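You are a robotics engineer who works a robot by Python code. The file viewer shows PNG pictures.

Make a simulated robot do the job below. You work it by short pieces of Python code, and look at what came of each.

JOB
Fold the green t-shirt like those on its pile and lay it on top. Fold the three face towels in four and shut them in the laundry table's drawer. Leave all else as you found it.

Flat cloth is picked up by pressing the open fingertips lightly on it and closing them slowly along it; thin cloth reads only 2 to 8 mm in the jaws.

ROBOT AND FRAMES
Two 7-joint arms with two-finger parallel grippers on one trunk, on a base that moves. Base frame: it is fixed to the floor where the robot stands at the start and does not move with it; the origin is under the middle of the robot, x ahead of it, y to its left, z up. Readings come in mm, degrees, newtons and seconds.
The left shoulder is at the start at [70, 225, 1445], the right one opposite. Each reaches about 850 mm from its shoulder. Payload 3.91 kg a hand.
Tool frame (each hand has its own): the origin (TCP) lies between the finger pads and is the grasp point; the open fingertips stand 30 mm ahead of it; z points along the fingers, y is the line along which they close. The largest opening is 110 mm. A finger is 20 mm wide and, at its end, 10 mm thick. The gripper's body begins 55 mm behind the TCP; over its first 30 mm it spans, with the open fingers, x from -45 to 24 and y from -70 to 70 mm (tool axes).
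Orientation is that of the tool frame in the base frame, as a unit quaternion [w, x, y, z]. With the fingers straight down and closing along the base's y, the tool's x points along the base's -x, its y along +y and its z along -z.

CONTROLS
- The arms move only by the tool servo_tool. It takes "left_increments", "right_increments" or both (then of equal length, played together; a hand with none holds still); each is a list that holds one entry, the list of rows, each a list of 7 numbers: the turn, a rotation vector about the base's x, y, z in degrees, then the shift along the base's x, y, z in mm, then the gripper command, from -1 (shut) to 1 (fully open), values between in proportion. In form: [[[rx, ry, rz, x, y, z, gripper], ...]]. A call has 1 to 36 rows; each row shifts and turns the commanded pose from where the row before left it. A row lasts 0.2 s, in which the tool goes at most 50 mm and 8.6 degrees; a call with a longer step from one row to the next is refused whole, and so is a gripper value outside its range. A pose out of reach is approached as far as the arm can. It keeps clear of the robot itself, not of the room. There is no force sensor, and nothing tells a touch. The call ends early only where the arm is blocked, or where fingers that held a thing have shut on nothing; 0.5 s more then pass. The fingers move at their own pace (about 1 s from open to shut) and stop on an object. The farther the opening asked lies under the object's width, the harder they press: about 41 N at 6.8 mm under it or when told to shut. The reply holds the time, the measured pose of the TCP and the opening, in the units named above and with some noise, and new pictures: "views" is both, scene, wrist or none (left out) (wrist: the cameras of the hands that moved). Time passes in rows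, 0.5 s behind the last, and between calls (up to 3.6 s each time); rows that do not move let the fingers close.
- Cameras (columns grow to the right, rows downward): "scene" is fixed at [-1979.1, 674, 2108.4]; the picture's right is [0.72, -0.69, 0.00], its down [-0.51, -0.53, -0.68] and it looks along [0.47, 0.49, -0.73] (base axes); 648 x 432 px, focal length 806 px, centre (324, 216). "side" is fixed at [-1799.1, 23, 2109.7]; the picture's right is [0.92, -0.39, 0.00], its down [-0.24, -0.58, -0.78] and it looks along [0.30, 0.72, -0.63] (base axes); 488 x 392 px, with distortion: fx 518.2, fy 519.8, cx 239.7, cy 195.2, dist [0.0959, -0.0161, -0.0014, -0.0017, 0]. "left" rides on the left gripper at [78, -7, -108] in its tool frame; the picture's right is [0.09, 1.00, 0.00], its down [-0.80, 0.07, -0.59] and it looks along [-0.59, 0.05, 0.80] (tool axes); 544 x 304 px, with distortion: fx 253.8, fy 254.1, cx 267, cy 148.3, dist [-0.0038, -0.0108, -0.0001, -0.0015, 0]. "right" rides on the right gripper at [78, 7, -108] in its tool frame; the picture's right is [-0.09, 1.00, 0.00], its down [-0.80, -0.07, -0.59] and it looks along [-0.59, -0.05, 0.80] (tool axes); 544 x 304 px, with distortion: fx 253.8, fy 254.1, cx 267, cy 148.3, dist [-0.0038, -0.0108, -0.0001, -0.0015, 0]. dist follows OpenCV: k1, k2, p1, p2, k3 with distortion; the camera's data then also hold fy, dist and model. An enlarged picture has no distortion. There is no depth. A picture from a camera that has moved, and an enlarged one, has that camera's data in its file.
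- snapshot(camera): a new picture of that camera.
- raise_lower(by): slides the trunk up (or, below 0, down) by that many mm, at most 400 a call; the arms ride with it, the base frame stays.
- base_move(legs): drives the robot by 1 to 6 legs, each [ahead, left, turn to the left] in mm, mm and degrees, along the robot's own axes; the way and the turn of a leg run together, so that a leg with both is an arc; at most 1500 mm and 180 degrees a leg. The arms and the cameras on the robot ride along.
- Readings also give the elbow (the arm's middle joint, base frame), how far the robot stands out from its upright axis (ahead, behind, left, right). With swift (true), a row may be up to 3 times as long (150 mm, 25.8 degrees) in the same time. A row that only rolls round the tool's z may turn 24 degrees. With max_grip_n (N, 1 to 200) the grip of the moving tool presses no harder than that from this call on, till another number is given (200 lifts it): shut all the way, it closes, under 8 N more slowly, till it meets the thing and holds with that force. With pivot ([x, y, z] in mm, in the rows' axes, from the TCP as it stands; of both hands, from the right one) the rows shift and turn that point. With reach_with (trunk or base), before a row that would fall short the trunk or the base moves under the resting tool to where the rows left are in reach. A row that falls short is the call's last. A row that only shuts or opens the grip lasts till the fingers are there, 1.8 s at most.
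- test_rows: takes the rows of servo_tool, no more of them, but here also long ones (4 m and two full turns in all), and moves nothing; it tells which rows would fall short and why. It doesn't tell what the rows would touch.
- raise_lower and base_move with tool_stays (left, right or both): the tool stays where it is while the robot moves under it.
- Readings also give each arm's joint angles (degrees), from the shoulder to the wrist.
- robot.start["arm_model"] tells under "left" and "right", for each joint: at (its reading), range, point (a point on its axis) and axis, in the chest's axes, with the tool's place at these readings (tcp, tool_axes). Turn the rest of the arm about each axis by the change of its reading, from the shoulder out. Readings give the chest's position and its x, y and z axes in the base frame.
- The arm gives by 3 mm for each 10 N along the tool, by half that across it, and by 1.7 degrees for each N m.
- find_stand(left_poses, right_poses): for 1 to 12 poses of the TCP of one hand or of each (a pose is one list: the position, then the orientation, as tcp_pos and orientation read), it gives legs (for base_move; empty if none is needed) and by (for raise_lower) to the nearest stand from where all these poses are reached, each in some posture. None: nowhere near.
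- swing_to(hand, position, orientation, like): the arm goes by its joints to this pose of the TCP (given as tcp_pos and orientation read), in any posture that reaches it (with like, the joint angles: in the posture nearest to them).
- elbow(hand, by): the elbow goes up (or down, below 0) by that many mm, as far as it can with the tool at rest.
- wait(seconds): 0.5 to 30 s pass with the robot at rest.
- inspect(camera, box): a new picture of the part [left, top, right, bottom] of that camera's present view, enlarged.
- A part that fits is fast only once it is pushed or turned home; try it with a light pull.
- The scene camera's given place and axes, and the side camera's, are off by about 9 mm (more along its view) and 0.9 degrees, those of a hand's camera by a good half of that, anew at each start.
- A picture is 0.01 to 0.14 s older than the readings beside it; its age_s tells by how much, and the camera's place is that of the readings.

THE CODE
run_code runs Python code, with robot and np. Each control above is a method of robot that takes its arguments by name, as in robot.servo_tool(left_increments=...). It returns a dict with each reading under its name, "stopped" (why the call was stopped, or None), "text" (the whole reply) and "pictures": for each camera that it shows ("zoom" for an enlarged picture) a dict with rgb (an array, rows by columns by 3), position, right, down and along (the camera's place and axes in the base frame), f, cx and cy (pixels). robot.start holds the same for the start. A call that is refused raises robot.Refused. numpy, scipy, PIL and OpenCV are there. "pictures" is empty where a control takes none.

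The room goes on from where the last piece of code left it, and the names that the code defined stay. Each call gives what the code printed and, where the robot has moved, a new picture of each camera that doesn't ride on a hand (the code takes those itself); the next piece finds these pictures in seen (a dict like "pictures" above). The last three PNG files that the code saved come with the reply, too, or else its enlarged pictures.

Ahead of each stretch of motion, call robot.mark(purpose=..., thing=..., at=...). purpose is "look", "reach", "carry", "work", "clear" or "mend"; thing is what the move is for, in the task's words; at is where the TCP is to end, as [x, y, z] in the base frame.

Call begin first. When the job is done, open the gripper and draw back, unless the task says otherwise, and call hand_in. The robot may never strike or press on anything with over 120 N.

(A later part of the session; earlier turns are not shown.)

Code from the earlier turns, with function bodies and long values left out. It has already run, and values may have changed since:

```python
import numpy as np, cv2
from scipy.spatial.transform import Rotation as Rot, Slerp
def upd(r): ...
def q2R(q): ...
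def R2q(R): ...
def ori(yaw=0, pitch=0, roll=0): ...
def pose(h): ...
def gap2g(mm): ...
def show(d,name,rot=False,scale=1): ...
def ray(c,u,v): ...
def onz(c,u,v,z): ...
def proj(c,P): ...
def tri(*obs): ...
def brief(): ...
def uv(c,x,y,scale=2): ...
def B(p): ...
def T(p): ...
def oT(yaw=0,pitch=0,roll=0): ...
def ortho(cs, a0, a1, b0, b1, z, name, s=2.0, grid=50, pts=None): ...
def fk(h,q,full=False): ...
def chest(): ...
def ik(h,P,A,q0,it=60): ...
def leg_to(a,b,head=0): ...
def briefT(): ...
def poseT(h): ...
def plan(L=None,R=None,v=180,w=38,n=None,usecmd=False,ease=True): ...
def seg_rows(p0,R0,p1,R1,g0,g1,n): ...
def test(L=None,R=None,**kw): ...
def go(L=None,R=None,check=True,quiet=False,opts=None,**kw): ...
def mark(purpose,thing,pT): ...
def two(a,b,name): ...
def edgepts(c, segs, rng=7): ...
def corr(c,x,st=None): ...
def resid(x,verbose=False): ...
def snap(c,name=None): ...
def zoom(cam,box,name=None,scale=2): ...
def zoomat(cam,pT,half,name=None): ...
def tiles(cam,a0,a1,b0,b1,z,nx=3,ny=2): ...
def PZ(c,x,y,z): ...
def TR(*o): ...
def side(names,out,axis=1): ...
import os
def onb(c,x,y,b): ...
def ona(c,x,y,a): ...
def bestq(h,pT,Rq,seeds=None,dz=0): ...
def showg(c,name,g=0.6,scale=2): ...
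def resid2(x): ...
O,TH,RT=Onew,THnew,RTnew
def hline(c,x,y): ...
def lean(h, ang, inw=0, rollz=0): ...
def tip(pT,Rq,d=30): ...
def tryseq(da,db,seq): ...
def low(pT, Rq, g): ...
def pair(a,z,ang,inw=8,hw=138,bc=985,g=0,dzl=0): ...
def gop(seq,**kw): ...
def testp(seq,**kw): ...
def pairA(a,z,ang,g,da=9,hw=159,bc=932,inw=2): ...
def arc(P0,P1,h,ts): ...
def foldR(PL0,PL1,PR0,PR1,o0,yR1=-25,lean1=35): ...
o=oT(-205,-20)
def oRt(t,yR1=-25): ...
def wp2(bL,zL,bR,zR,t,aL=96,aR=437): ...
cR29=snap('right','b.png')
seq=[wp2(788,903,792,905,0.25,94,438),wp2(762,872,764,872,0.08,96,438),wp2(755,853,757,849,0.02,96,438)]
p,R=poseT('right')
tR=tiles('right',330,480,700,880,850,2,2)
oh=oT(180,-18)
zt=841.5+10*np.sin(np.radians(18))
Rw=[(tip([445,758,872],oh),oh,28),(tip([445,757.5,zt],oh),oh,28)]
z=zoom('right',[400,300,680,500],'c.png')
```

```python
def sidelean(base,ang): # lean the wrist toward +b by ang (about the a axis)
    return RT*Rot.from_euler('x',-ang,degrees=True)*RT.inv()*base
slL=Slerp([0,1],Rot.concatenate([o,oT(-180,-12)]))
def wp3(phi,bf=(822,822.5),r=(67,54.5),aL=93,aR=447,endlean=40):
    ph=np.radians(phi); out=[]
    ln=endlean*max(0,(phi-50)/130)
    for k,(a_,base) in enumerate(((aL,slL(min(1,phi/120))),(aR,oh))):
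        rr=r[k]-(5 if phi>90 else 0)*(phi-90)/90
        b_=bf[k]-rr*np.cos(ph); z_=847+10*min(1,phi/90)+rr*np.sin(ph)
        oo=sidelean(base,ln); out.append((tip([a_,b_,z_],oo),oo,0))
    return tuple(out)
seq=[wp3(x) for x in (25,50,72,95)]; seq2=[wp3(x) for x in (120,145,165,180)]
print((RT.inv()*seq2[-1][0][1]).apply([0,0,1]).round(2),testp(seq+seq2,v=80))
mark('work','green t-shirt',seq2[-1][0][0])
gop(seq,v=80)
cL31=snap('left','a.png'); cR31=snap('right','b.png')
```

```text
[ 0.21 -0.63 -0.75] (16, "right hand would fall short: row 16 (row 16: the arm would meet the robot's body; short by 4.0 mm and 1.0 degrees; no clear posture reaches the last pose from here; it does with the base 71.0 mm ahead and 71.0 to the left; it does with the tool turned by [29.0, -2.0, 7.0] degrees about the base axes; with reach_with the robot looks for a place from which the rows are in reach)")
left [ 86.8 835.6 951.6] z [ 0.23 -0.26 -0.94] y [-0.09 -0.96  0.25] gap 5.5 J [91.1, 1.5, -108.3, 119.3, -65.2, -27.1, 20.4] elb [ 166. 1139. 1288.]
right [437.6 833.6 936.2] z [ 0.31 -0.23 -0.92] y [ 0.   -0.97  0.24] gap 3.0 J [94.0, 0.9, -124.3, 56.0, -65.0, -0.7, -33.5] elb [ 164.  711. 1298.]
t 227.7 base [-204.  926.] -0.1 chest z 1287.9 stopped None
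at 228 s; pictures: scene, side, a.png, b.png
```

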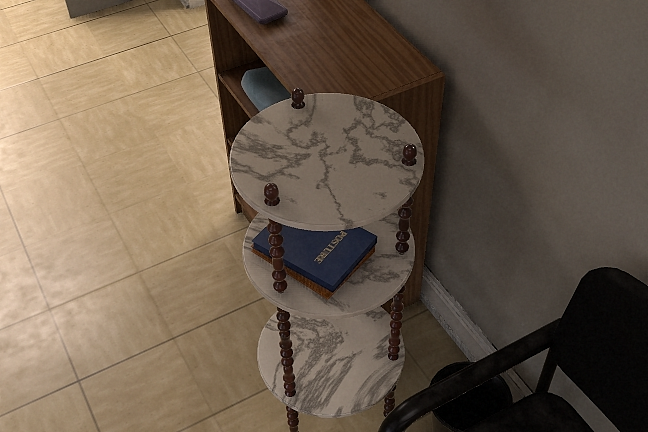

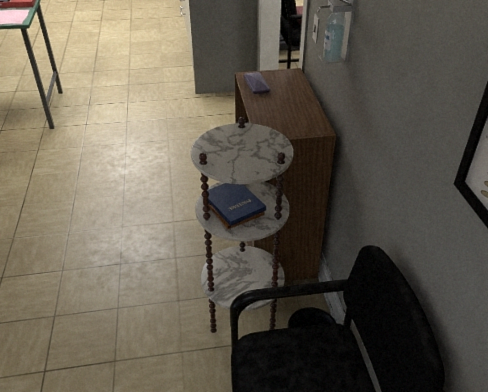

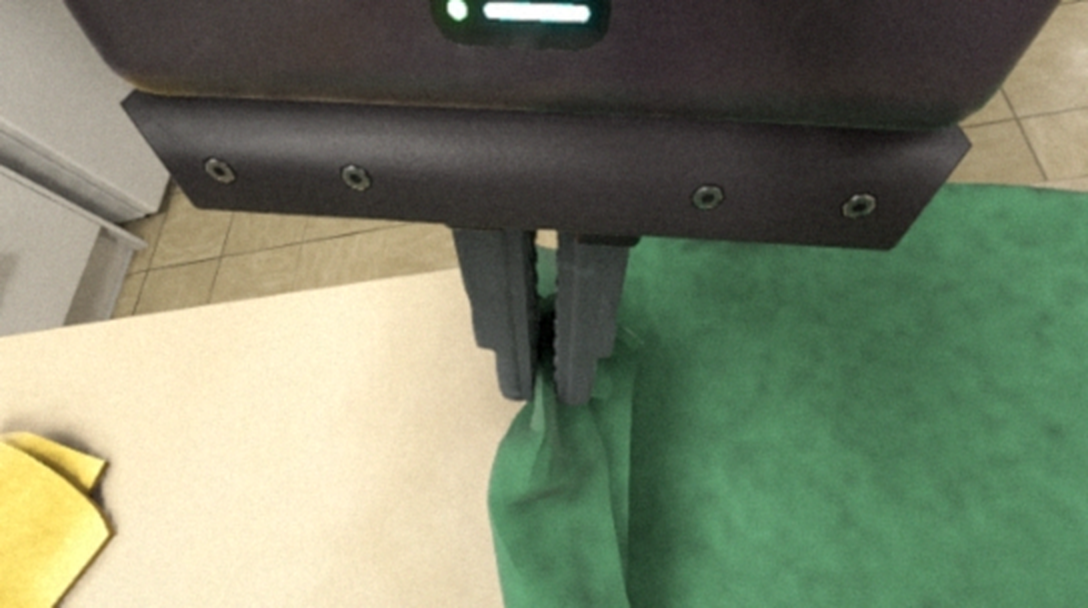

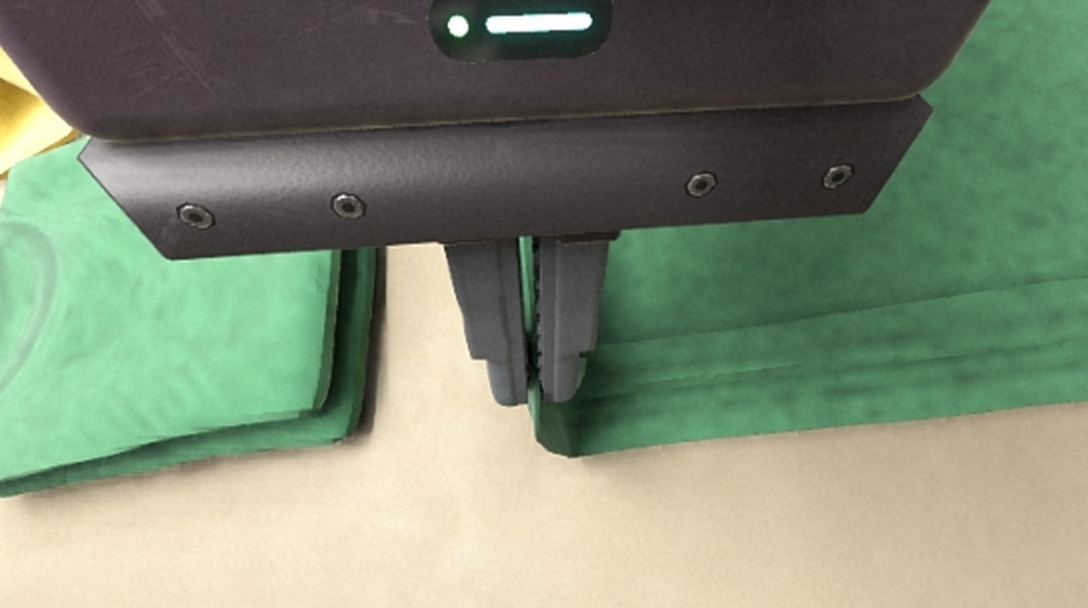

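```python
print(PZ(cR31,572,457,842))
for el in (37,33,28):
    seq2=[(wp3(x,endlean=44)[0],wp3(x,endlean=el)[1]) for x in (120,145,165,180)]
    t=testp(seq2,v=80)[1]; print(el,t[:100])
    if 'every row' in t: break
gop(seq2,v=80)
tL=tiles('left',-20,200,780,1000,850,2,2); ortho(tL,-30,180,780,1000,848,'l.png',s=2.4,grid=25)
tR=tiles('right',350,500,780,1000,850,2,2); ortho(tR,300,510,780,1000,848,'r.png',s=2.4,grid=25); side(['l.png','r.png'],'a.png'); os.remove('l.png'); os.remove('r.png')
show(tL[0],'b.png',True,2); show(tR[0],'c.png',True,2)
```

```text
[470.8 826.1 842. ]
37 every row is in reach
left [ 86.6 905.6 878.6] z [ 0.21 -0.68 -0.71] y [ 0.   -0.72  0.69] gap 5.5 J [70.3, 42.6, -126.9, 124.6, 0.1, -26.8, -41.9] elb [  80. 1341. 1197.]
right [437.7 889.6 881. ] z [ 0.31 -0.57 -0.76] y [-0.  -0.8  0.6] gap 3.0 J [59.4, -15.0, -59.9, 23.3, -31.8, -83.1, -111.0] elb [ 116.  795. 1151.]
t 233.5 base [-204.  926.] -0.1 chest z 1286.8 stopped None
at 234 s; pictures: scene, side, a.png, b.png, c.png
```

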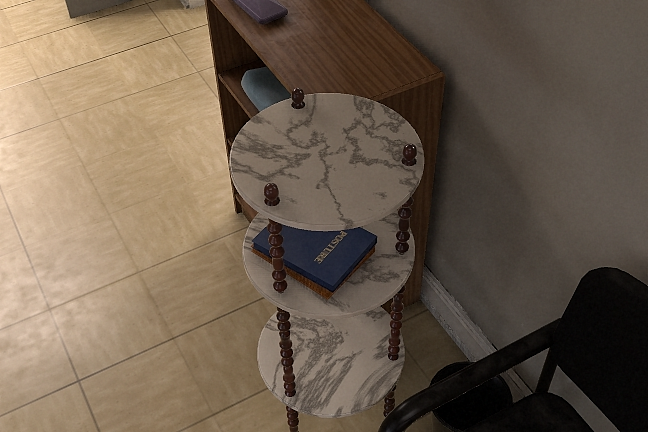

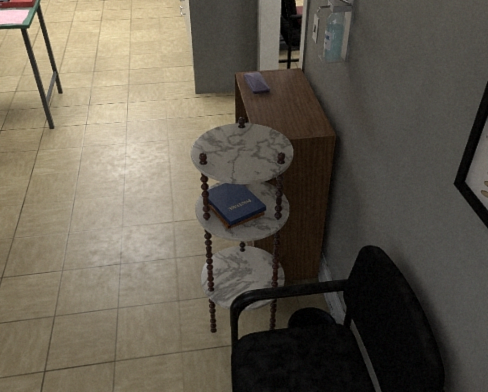

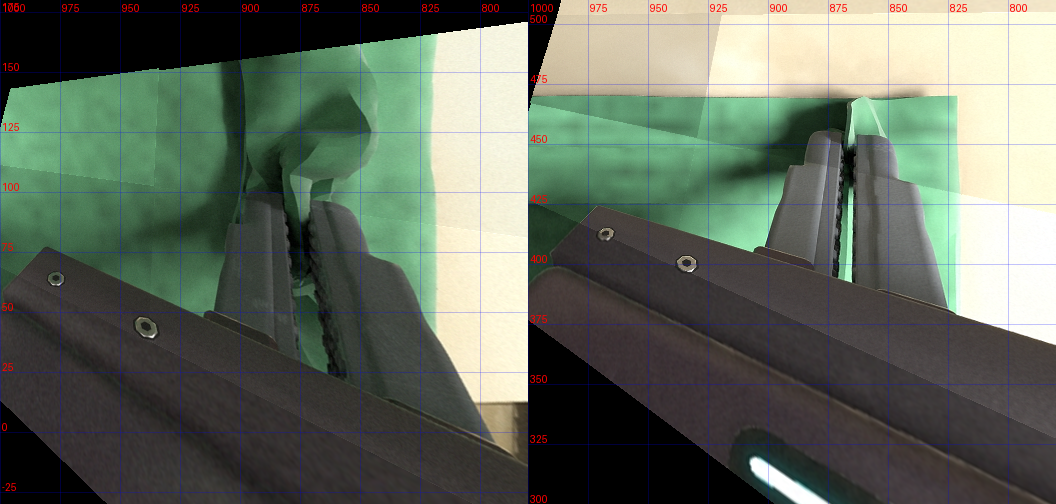

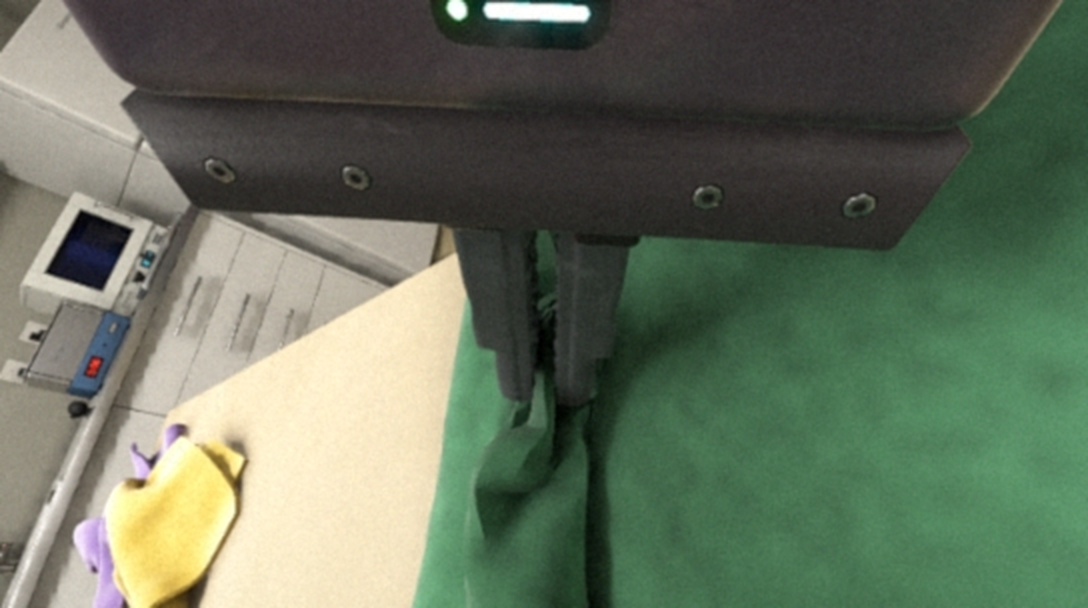

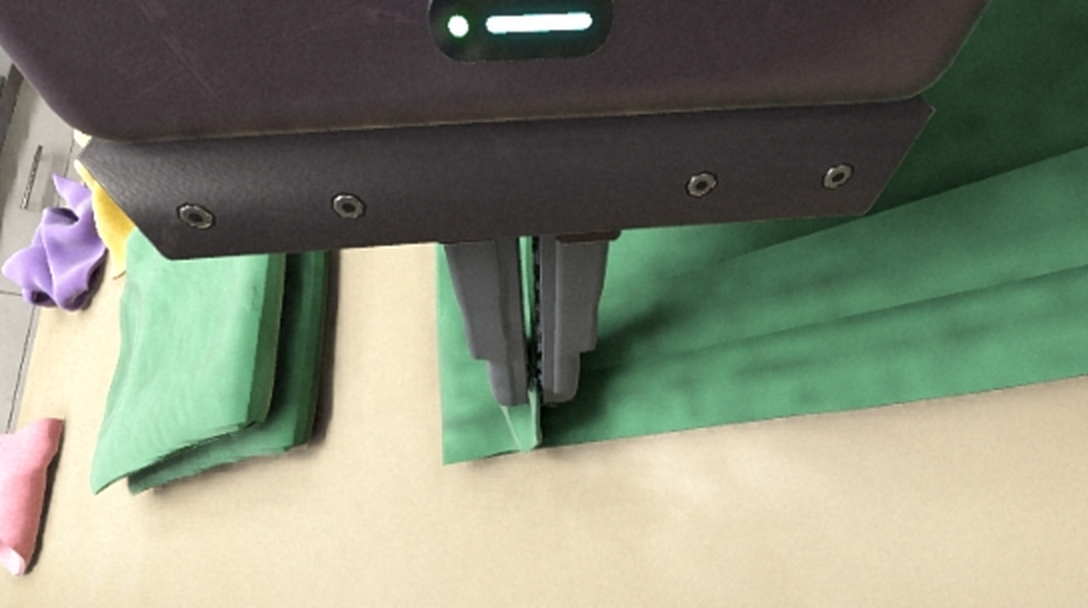

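```python
pl_,Rl=poseT('left'); pr_,Rr=poseT('right')
Lw=[(pl_+[0,2,5],Rl,18),(pl_+[0,40,8],Rl,20),(pl_+[0,70,50],Rl,30),([200,1120,1090],oT(-100,0),110)]
Rw=[(pr_+[0,2,4],Rr,16),(pr_+[0,30,7],Rr,18),(pr_+[-10,30,45],Rr,30),([270,745,1090],oT(100,0),110)]
print(test(Lw,Rw))
mark('clear','green t-shirt',Lw[-1][0])
go(Lw,Rw,n=[3,3,2,11])
tR=tiles('right',-60,500,760,1200,845,3,2); tL=tiles('left',-60,500,760,1200,845,3,2)
ortho(tR,-60,510,740,1200,846,'a.png',s=1.8); ortho(tL,-60,510,740,1200,846,'b.png',s=1.8)
```

```text
(18, "right hand would fall short: row 3, 10, 11, 12, 13, 14, 15, 16, 17, 18 (row 3: the arm would meet the robot's body; short by 14.0 mm and 0.0 degrees; another posture of the arm reaches the last pose; with reach_with the robot looks for a place from which the rows are in reach)")
NOT RUN 20 right hand would fall short: row 6, 13, 14, 15, 16, 17, 18, 19, 20 (row 6: the arm would meet the robot's body; short by 9.0 mm and 0.0 degrees; another posture of the arm reaches the last pose; with reach_with the robot looks for a place from which the rows are in reach)
Traceback (most recent call last):
  File "code101", line 7, in <module>
    go(Lw,Rw,n=[3,3,2,11])
    ~~^^^^^^^^^^^^^^^^^^^^
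RuntimeError: out of reach
at 234 s; pictures: scene, side
```

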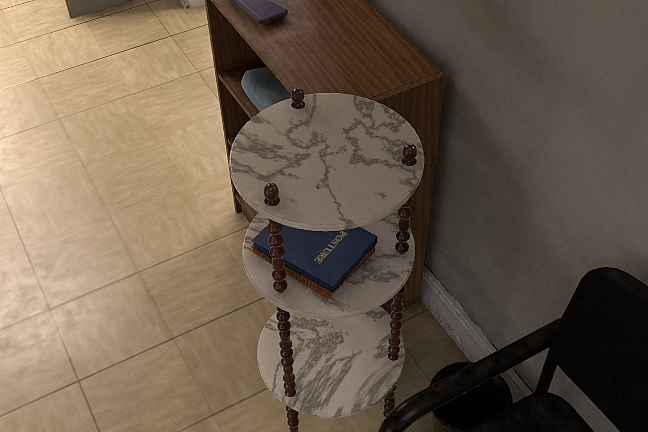

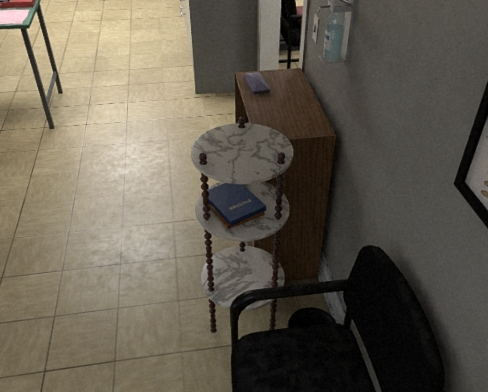

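```python
tipR=pr_+30*(RT.inv()*Rr).apply([0,0,1]); print(tipR)
o1=sidelean(oh,28); o2=sidelean(oh,10)
for fin in [([330,800,1010],oT(150,-10,10)),([300,790,1030],oT(120,10)),([320,800,1000],oT(180,-20,-20)),([300,800,1040],oT(110,15))]:
    Rw=[(pr_+[0,1,4],Rr,16),(tip(tipR+[0,28,6],o1),o1,18),(tip(tipR+[-8,30,45],o2),o2,30),fin+(110,)]
    print(fin[0],test(Lw,Rw,n=[3,3,2,11])[1][:200],bestq('right',*fin)[0])
```

```text
[447.05321325 872.41967127 858.26572233]
[330, 800, 1010] right hand would fall short: row 18, 19, 20 (row 18: joint 6 at its end (1 is at the shoulder); short by 6.0 mm and 1.0 degrees; another posture of the arm reaches the last pose; with reach_with the r ([29.0, -0.0, -20.0, 94.0, -9.0, -115.0, -125.0], 42.9, 0, [26.0, 710.0, 1033.0])
[300, 790, 1030] right hand would fall short: row 16, 17, 18, 19, 20 (row 16: joint 6 at its end (1 is at the shoulder); short by 8.0 mm and 3.0 degrees; another posture of the arm reaches the last pose; with reach_wi ([26.0, -9.0, -4.0, 100.0, 4.0, -115.0, -116.0], 95.5, 0, [12.0, 750.0, 1029.0])
[320, 800, 1000] right hand would fall short: row 17, 18, 19, 20 (row 17: the arm would meet the robot's body; short by 15.0 mm and 3.0 degrees; another posture of the arm reaches the last pose; with reach_with the ro ([13.0, -23.0, 14.0, 110.0, -27.0, -102.0, -165.0], 35.9, 0, [-55.0, 813.0, 1020.0])
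[300, 800, 1040] right hand would fall short: row 16, 17, 18, 19, 20 (row 16: joint 6 at its end (1 is at the shoulder); short by 13.0 mm and 5.0 degrees; another posture of the arm reaches the last pose; with reach_w ([27.0, -12.0, -1.0, 100.0, 7.0, -115.0, -109.0], 101.4, 0, [15.0, 762.0, 1033.0])
at 234 s; pictures: scene, side
```

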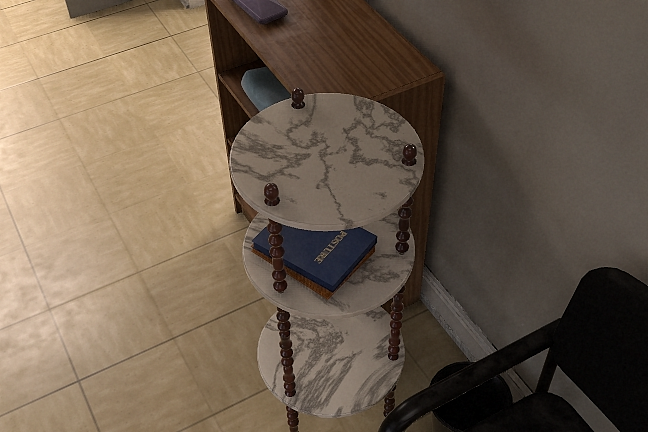

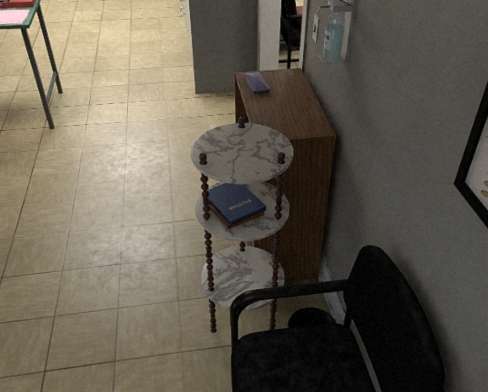

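```python
Rw=[(pr_+[0,1,4],Rr,16),(tip(tipR+[0,28,6],o1),o1,18),(tip(tipR+[-8,30,45],o2),o2,30),(tip([430,880,925],oh),oh,48)]
go(Lw,Rw,n=[3,3,2,11])
tL=tiles('left',-60,500,760,1200,845,3,2)
ortho(tL,-60,510,740,1200,846,'a.png',s=1.8); show(tL[0],'b.png',True,2)
```

```text
left [ 199.5 1119.2 1089.8] z [ 0.  0. -1.] y [ 0.98 -0.18  0.  ] gap 109.8 J [122.8, 48.8, -114.0, 122.6, -79.9, 18.1, 60.8] elb [  48. 1364. 1395.]
right [421.4 880.5 953.5] z [ 0.31 -0.   -0.95] y [ 0. -1.  0.] gap 49.0 J [40.3, -4.6, -15.3, 66.6, -60.4, -87.9, -104.0] elb [  72.  729. 1072.]
t 238.9 base [-204.  926.] -0.1 chest z 1286.8 stopped None
at 239 s; pictures: scene, side, a.png, b.png
```

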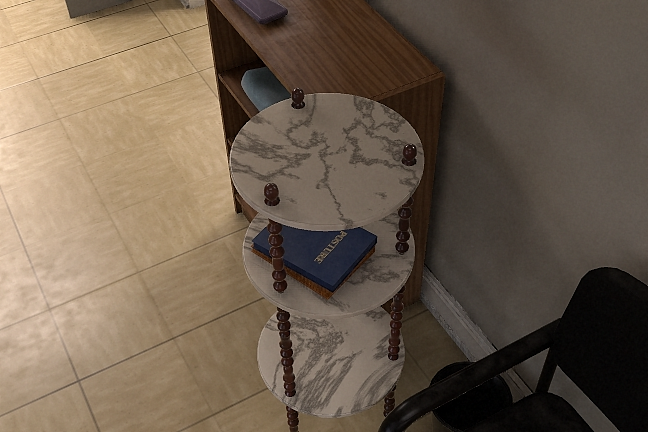

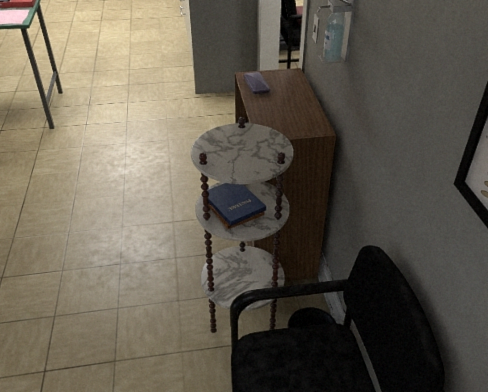

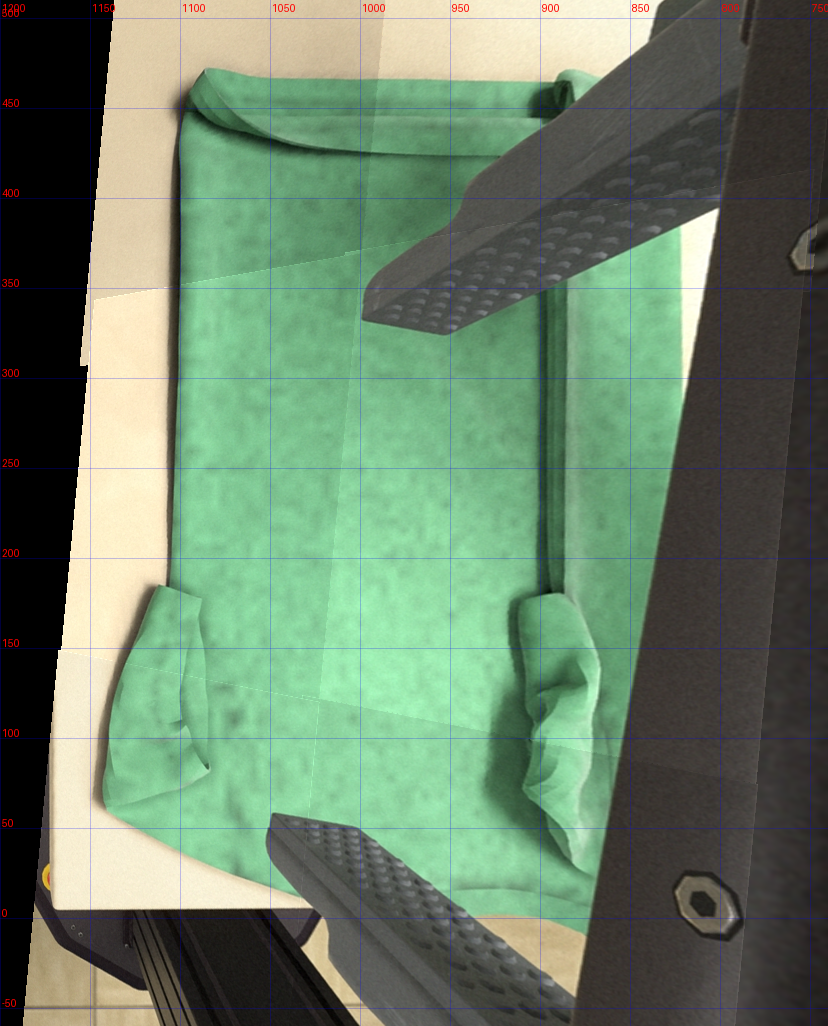

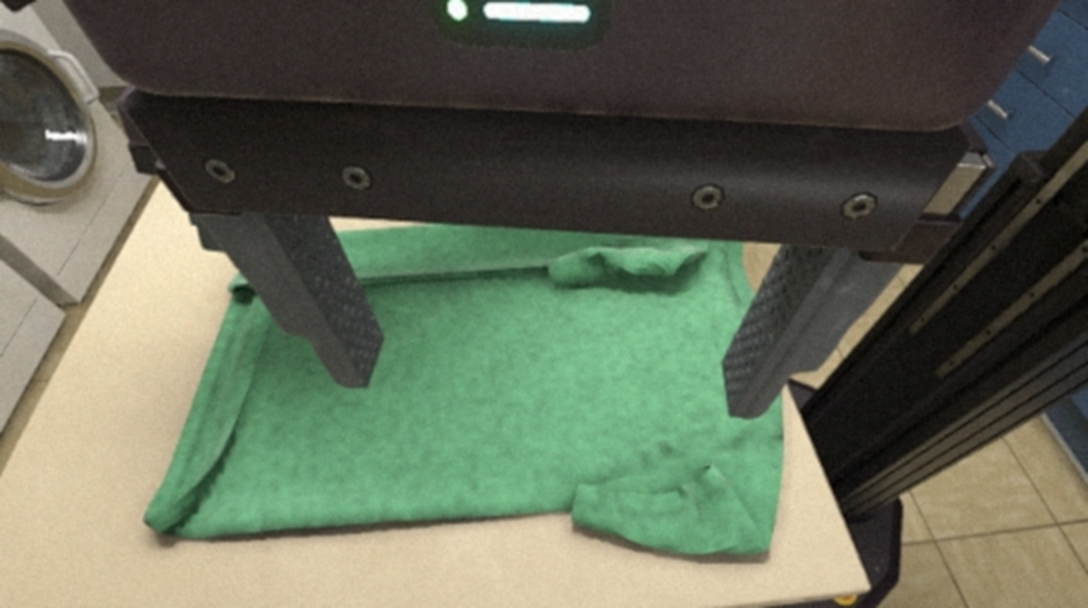

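```python
zs=zoom('left',[530,235,730,320],'a.png'); zs2=zoom('left',[560,440,800,570],'b.png'); zs3=zoom('left',[125,440,265,560],'c.png')
```

```text
at 239 s; pictures: a.png, b.png, c.png
```

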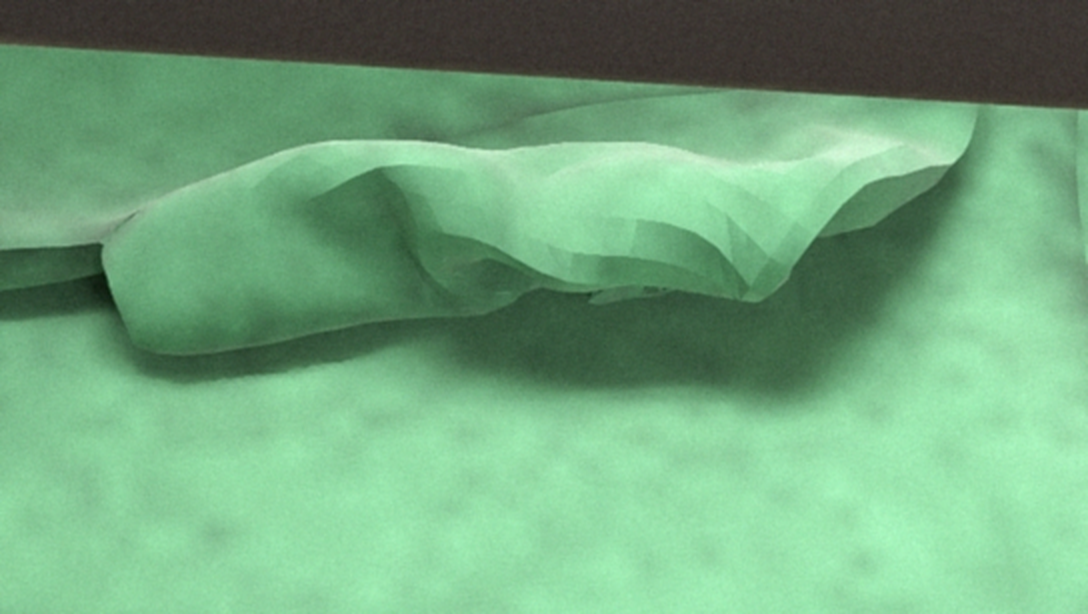

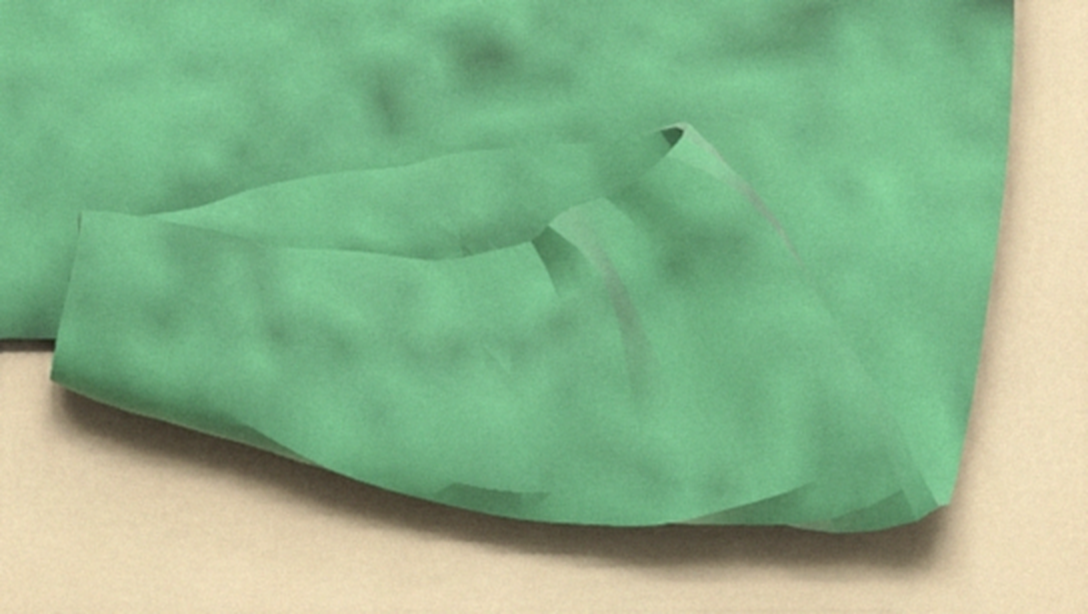

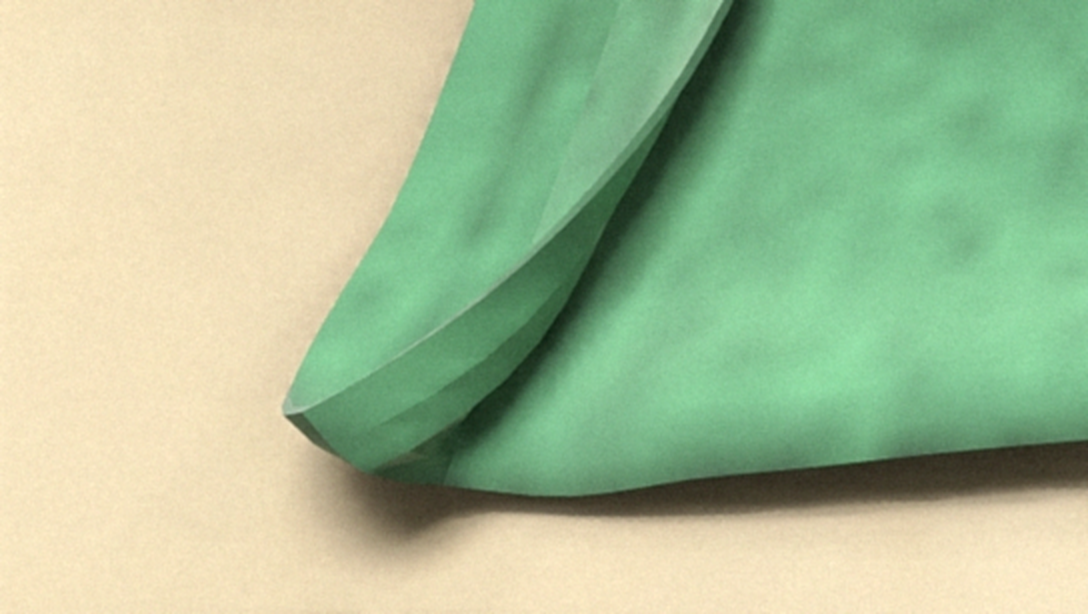

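```python
mark('reach','green t-shirt',[105,860,900])
upd(robot.elbow(hand='right',by=260)); briefT()
Rw=[([150,800,985],oT(100,0),60)]
print(test(None,Rw),bestq('right',*Rw[0][:2])[0])
```

```text
left [ 199.3 1119.3 1089.6] z [ 0.  0. -1.] y [ 0.98 -0.18  0.  ] gap 109.8 J [123.4, 48.6, -114.9, 122.8, -79.3, 18.3, 61.0] elb [  47. 1363. 1397.]
right [421.5 881.2 954.2] z [ 0.31 -0.   -0.95] y [ 0. -1.  0.] gap 49.0 J [93.9, 9.3, -113.6, 66.5, -60.7, -3.0, -30.8] elb [ 163.  670. 1300.]
t 241.7 base [-204.  926.] -0.1 chest z 1287.2 stopped None
(11, 'every row is in reach') ([106.0, 37.0, -115.0, 126.0, -70.0, 1.0, 76.0], 0.0, 14, [109.0, 534.0, 1347.0])
at 242 s; pictures: scene, side
```

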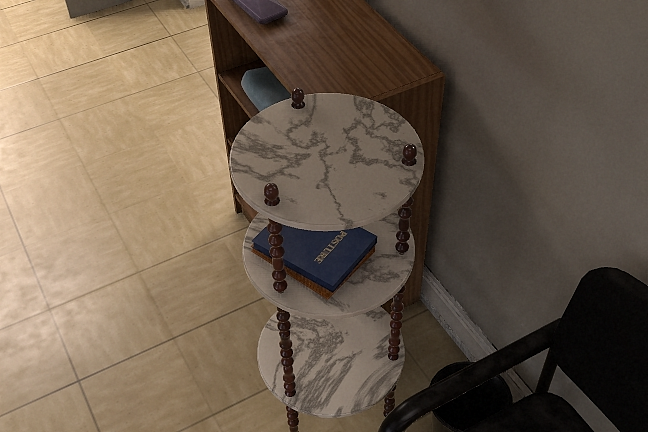

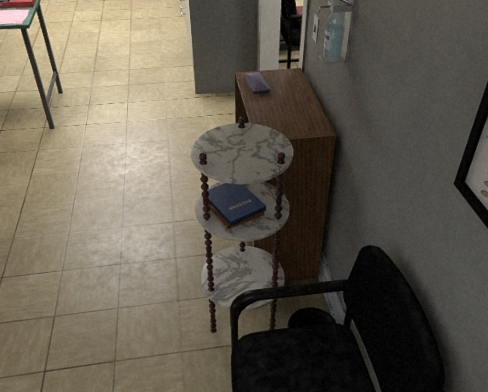

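```python
ohl=oT(-180,-18)
Rw=[([115,840,960],oT(90,0),50)]; Lw=[(tip([435,1088,905],ohl),ohl,34)]
print(test(Lw,Rw))
go(Lw,Rw)
zs4=zoomat('right',[105,900,860],65,'a.png'); cR32=snap('right','b.png')
tL2=tiles('left',330,490,1000,1160,850,2,2); ortho(tL2,330,500,980,1170,848,'c.png',s=3.5,grid=25)
```

```text
(13, 'every row is in reach')
left [ 426.4 1088.   933.9] z [ 0.31 -0.   -0.95] y [-0. -1.  0.] gap 33.8 J [99.5, 22.7, -127.1, 75.4, -48.9, 1.6, -34.0] elb [ 146. 1252. 1322.]
right [114.9 837.5 959.4] z [ 0.  0. -1.] y [-1.   -0.01 -0.  ] gap 49.0 J [97.9, 29.8, -111.7, 127.8, -71.6, -5.5, 95.5] elb [ 132.  567. 1317.]
t 245.5 base [-204.  926.] -0.1 chest z 1286.8 stopped None
at 246 s; pictures: scene, side, a.png, b.png, c.png
```

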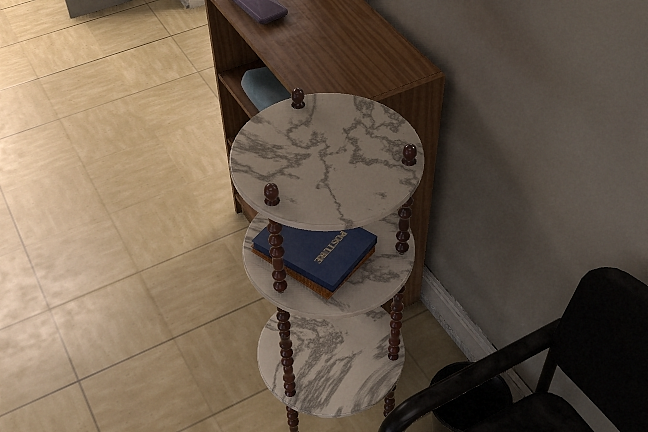

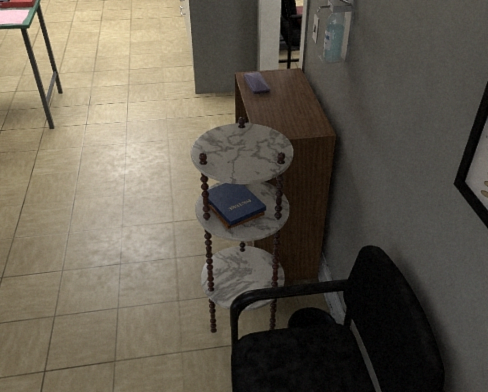

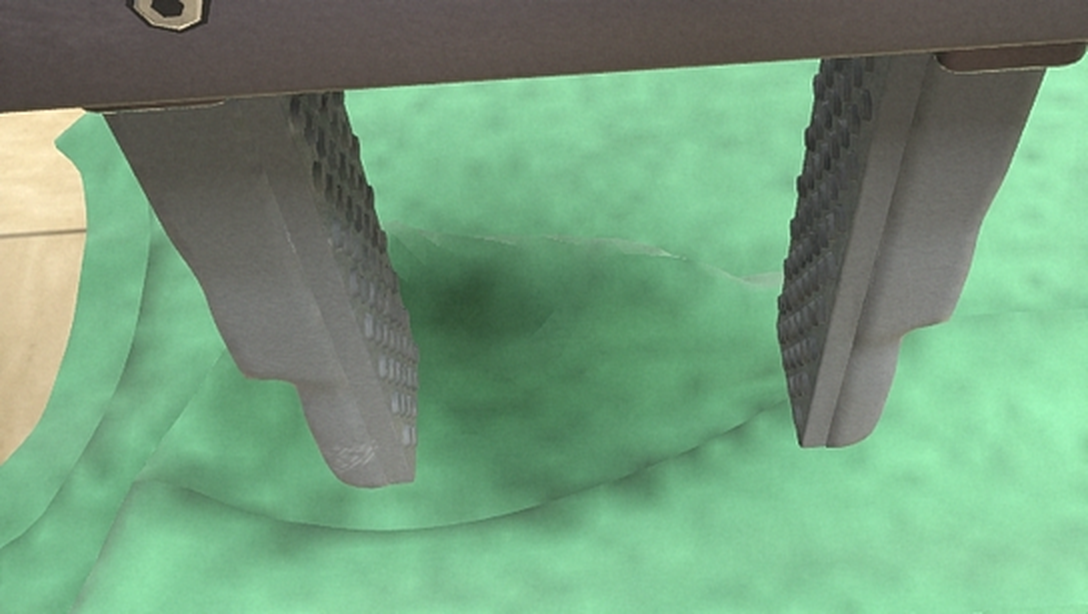

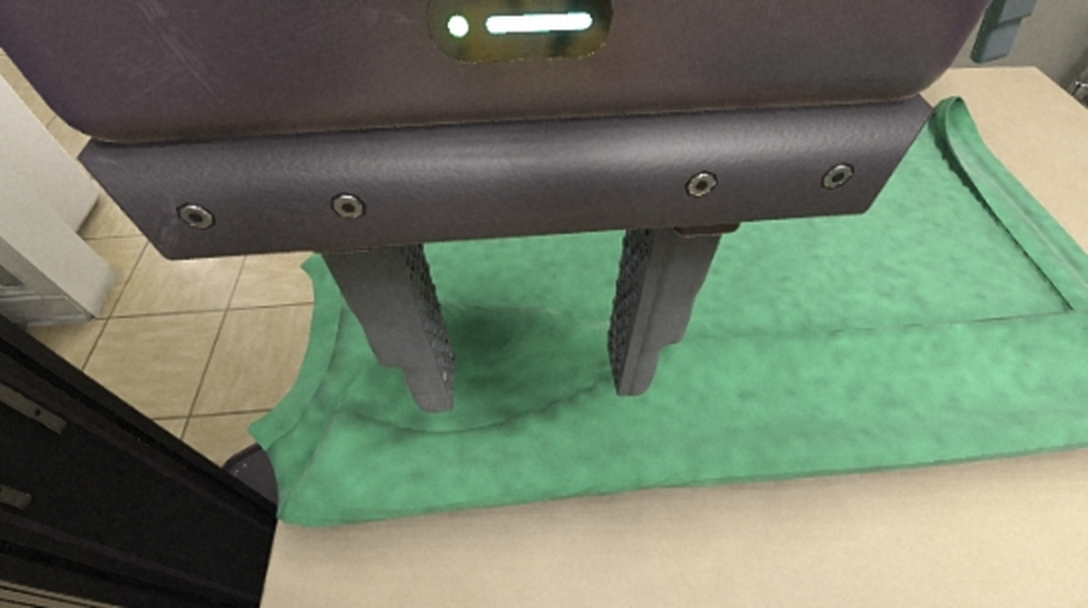

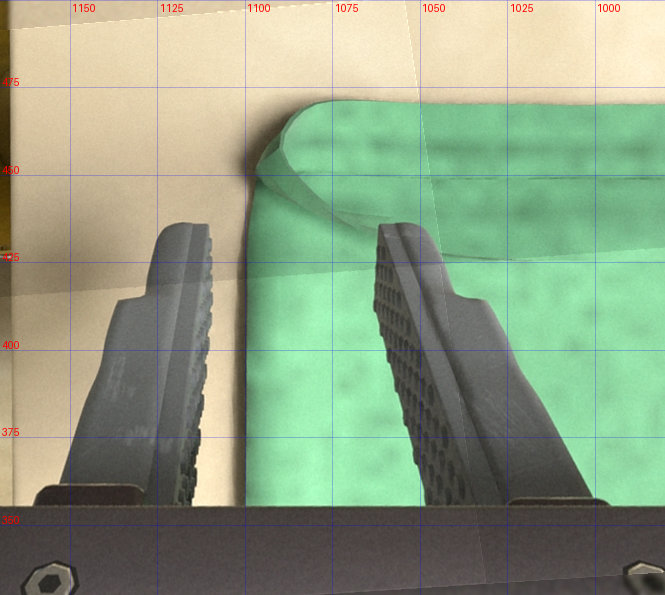

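```python
import inspect as _i
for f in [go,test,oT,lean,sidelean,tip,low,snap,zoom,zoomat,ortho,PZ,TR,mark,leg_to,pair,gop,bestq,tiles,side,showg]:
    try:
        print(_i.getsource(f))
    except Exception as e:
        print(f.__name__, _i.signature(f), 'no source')
briefT()
```

```text
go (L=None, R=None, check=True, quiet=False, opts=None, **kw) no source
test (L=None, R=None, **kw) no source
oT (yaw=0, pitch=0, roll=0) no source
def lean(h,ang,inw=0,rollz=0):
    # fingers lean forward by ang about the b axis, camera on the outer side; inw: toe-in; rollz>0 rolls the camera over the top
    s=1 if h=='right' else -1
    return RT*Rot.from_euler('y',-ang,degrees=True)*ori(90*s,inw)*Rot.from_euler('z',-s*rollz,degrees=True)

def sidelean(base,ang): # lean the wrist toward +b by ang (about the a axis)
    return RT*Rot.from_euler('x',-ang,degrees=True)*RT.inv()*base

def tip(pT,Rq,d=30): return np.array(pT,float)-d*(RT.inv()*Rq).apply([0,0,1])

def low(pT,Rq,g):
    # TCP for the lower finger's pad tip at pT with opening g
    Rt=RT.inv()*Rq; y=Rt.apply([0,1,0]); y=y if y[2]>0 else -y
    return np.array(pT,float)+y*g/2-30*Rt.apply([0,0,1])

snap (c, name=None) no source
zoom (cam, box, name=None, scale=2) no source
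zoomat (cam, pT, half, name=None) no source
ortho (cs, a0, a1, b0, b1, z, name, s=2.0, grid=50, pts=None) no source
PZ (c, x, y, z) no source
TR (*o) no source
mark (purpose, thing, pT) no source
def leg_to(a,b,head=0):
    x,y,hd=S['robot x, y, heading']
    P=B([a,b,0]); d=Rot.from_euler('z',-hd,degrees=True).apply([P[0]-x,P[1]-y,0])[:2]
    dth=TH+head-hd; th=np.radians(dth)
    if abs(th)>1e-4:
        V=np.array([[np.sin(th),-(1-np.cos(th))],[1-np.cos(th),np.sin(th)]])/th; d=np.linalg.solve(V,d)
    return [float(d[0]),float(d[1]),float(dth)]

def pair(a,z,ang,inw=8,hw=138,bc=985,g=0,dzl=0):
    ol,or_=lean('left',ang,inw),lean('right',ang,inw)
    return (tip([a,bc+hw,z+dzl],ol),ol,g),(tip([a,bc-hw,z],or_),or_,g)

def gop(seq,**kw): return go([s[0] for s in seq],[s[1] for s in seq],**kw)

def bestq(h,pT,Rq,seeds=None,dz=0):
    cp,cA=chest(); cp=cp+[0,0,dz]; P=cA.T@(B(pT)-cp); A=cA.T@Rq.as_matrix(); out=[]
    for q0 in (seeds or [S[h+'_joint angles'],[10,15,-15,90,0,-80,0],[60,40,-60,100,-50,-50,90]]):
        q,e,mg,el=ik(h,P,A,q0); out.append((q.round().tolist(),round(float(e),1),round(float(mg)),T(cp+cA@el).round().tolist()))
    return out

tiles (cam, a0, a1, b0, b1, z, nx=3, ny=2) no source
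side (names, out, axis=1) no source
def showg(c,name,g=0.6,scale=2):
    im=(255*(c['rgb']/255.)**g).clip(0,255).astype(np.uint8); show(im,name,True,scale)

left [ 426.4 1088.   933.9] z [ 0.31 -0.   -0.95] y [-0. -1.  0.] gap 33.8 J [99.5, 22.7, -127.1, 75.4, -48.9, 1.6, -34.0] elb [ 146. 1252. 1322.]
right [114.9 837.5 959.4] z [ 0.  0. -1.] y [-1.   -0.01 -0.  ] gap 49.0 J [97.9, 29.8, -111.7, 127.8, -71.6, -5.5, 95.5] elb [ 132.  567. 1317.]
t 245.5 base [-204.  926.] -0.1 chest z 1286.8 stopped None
at 246 s; pictures: none, as the robot has not moved
```

```python
cL=snap('left','L.png'); cR=snap('right','R.png')
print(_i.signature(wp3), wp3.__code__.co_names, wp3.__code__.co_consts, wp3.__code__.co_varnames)
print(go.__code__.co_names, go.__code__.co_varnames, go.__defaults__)
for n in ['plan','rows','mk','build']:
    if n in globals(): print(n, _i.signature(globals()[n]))
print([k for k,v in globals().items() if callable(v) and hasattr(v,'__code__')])
```

```text
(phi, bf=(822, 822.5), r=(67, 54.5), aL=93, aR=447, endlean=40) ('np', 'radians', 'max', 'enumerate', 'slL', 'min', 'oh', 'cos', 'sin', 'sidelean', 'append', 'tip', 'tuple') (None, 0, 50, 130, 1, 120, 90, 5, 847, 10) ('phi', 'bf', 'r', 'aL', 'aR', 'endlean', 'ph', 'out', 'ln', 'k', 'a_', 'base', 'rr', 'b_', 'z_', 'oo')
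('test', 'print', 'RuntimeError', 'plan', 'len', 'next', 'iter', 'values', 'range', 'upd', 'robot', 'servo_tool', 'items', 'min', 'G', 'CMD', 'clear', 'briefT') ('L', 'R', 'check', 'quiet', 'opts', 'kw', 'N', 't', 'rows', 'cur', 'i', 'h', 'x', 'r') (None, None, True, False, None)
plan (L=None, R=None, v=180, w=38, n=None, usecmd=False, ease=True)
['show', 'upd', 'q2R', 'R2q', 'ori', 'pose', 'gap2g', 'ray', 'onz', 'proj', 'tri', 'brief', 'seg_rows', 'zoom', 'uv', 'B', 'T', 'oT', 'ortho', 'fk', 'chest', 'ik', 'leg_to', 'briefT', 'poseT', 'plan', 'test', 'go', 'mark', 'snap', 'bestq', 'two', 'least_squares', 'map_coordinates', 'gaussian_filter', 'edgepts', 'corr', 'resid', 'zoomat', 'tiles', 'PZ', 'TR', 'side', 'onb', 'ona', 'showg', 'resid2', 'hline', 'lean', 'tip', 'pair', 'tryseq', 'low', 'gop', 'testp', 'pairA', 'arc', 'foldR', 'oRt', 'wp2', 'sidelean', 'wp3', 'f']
at 246 s; pictures: L.png, R.png
```

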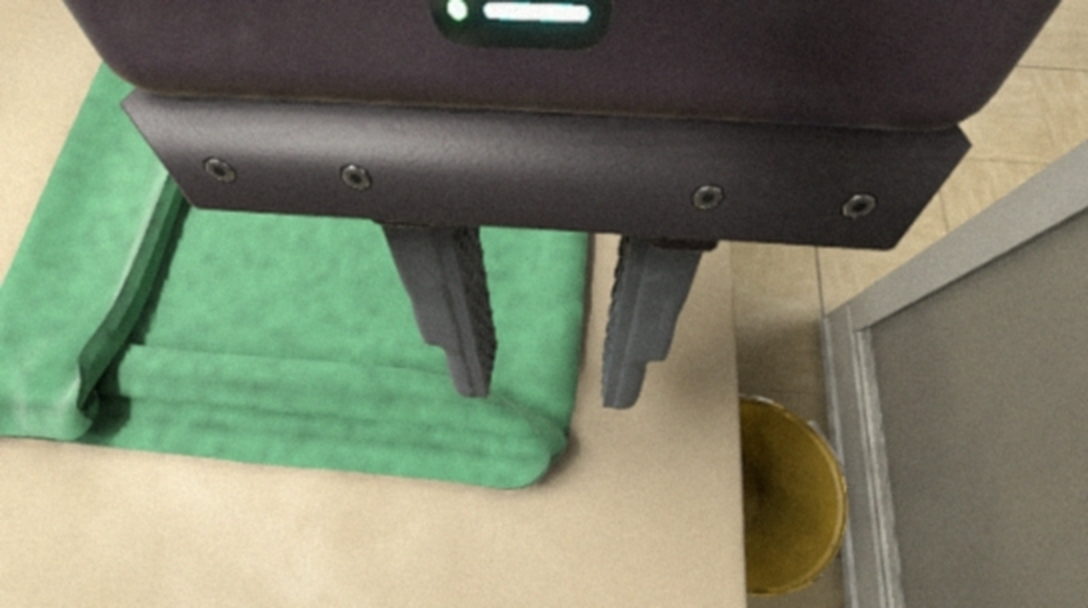

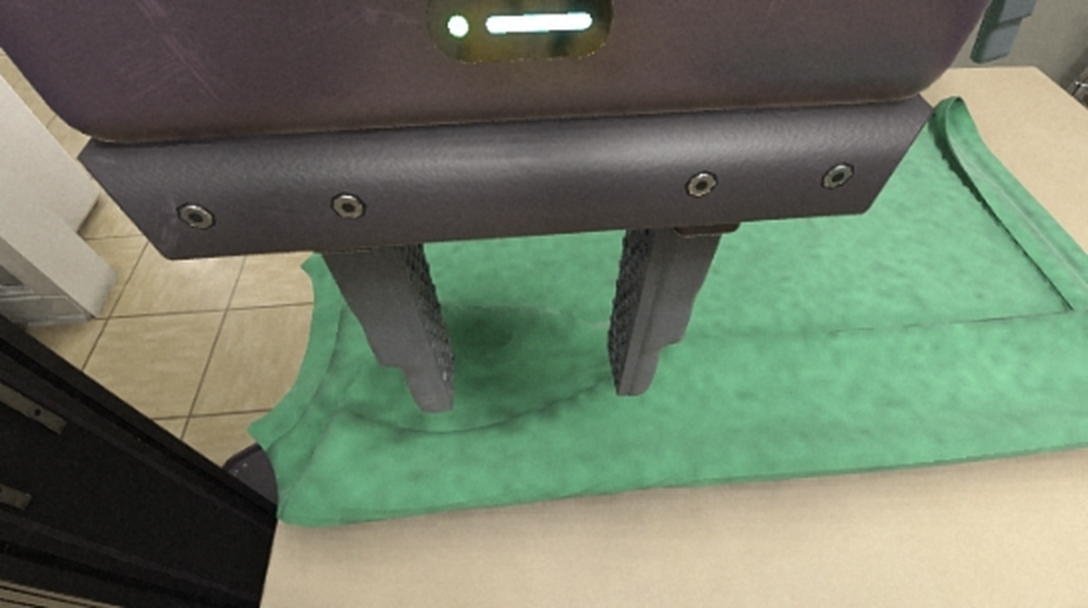

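```python
c=zoom('right',[220,60,420,200],'z1.png')
print(c['position'], T(c['position']))
ortho([cR],-40,250,780,1000,855,'o1.png',s=3.0,grid=25)
print(ohl.as_quat(), (RT.inv()*ohl).as_matrix().round(2))
for ph in [0,45,90,135,180]:
    w=wp3(ph)
    print(ph,[ (x[0].round(1).tolist(), (RT.inv()*x[1]).as_matrix()[:,2].round(2).tolist(), (RT.inv()*x[1]).as_matrix()[:,1].round(2).tolist(), x[2:]) for x in w])
```

```text
[ 956.89320602  523.89210799 1070.47644757] [ 112.98885946  758.46205949 1070.47644757]
[ 0.97895036 -0.13108948  0.1550505   0.02076253] [[ 0.95  0.    0.31]
 [ 0.   -1.    0.  ]
 [ 0.31 -0.   -0.95]]
0 [([83.7, 759.3, 875.2], [0.31, -0.14, -0.94], [-0.42, -0.91, -0.0], (0,)), ([437.7, 768.0, 875.5], [0.31, -0.0, -0.95], [-0.0, -1.0, 0.0], (0,))]
45 [([84.6, 777.2, 928.1], [0.28, -0.09, -0.96], [-0.27, -0.96, 0.01], (0,)), ([437.7, 784.0, 919.1], [0.31, -0.0, -0.95], [-0.0, -1.0, 0.0], (0,))]
90 [([85.8, 829.1, 952.2], [0.24, -0.24, -0.94], [-0.11, -0.97, 0.22], (0,)), ([437.7, 828.6, 939.4], [0.31, -0.2, -0.93], [-0.0, -0.98, 0.21], (0,))]
135 [([86.8, 880.5, 928.9], [0.21, -0.43, -0.88], [0.0, -0.9, 0.44], (0,)), ([437.7, 871.8, 919.4], [0.31, -0.42, -0.85], [-0.0, -0.9, 0.44], (0,))]
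180 [([86.8, 902.9, 879.5], [0.21, -0.63, -0.75], [0.0, -0.77, 0.64], (0,)), ([437.7, 890.3, 878.9], [0.31, -0.61, -0.73], [-0.0, -0.77, 0.64], (0,))]
at 246 s; pictures: z1.png, o1.png
```

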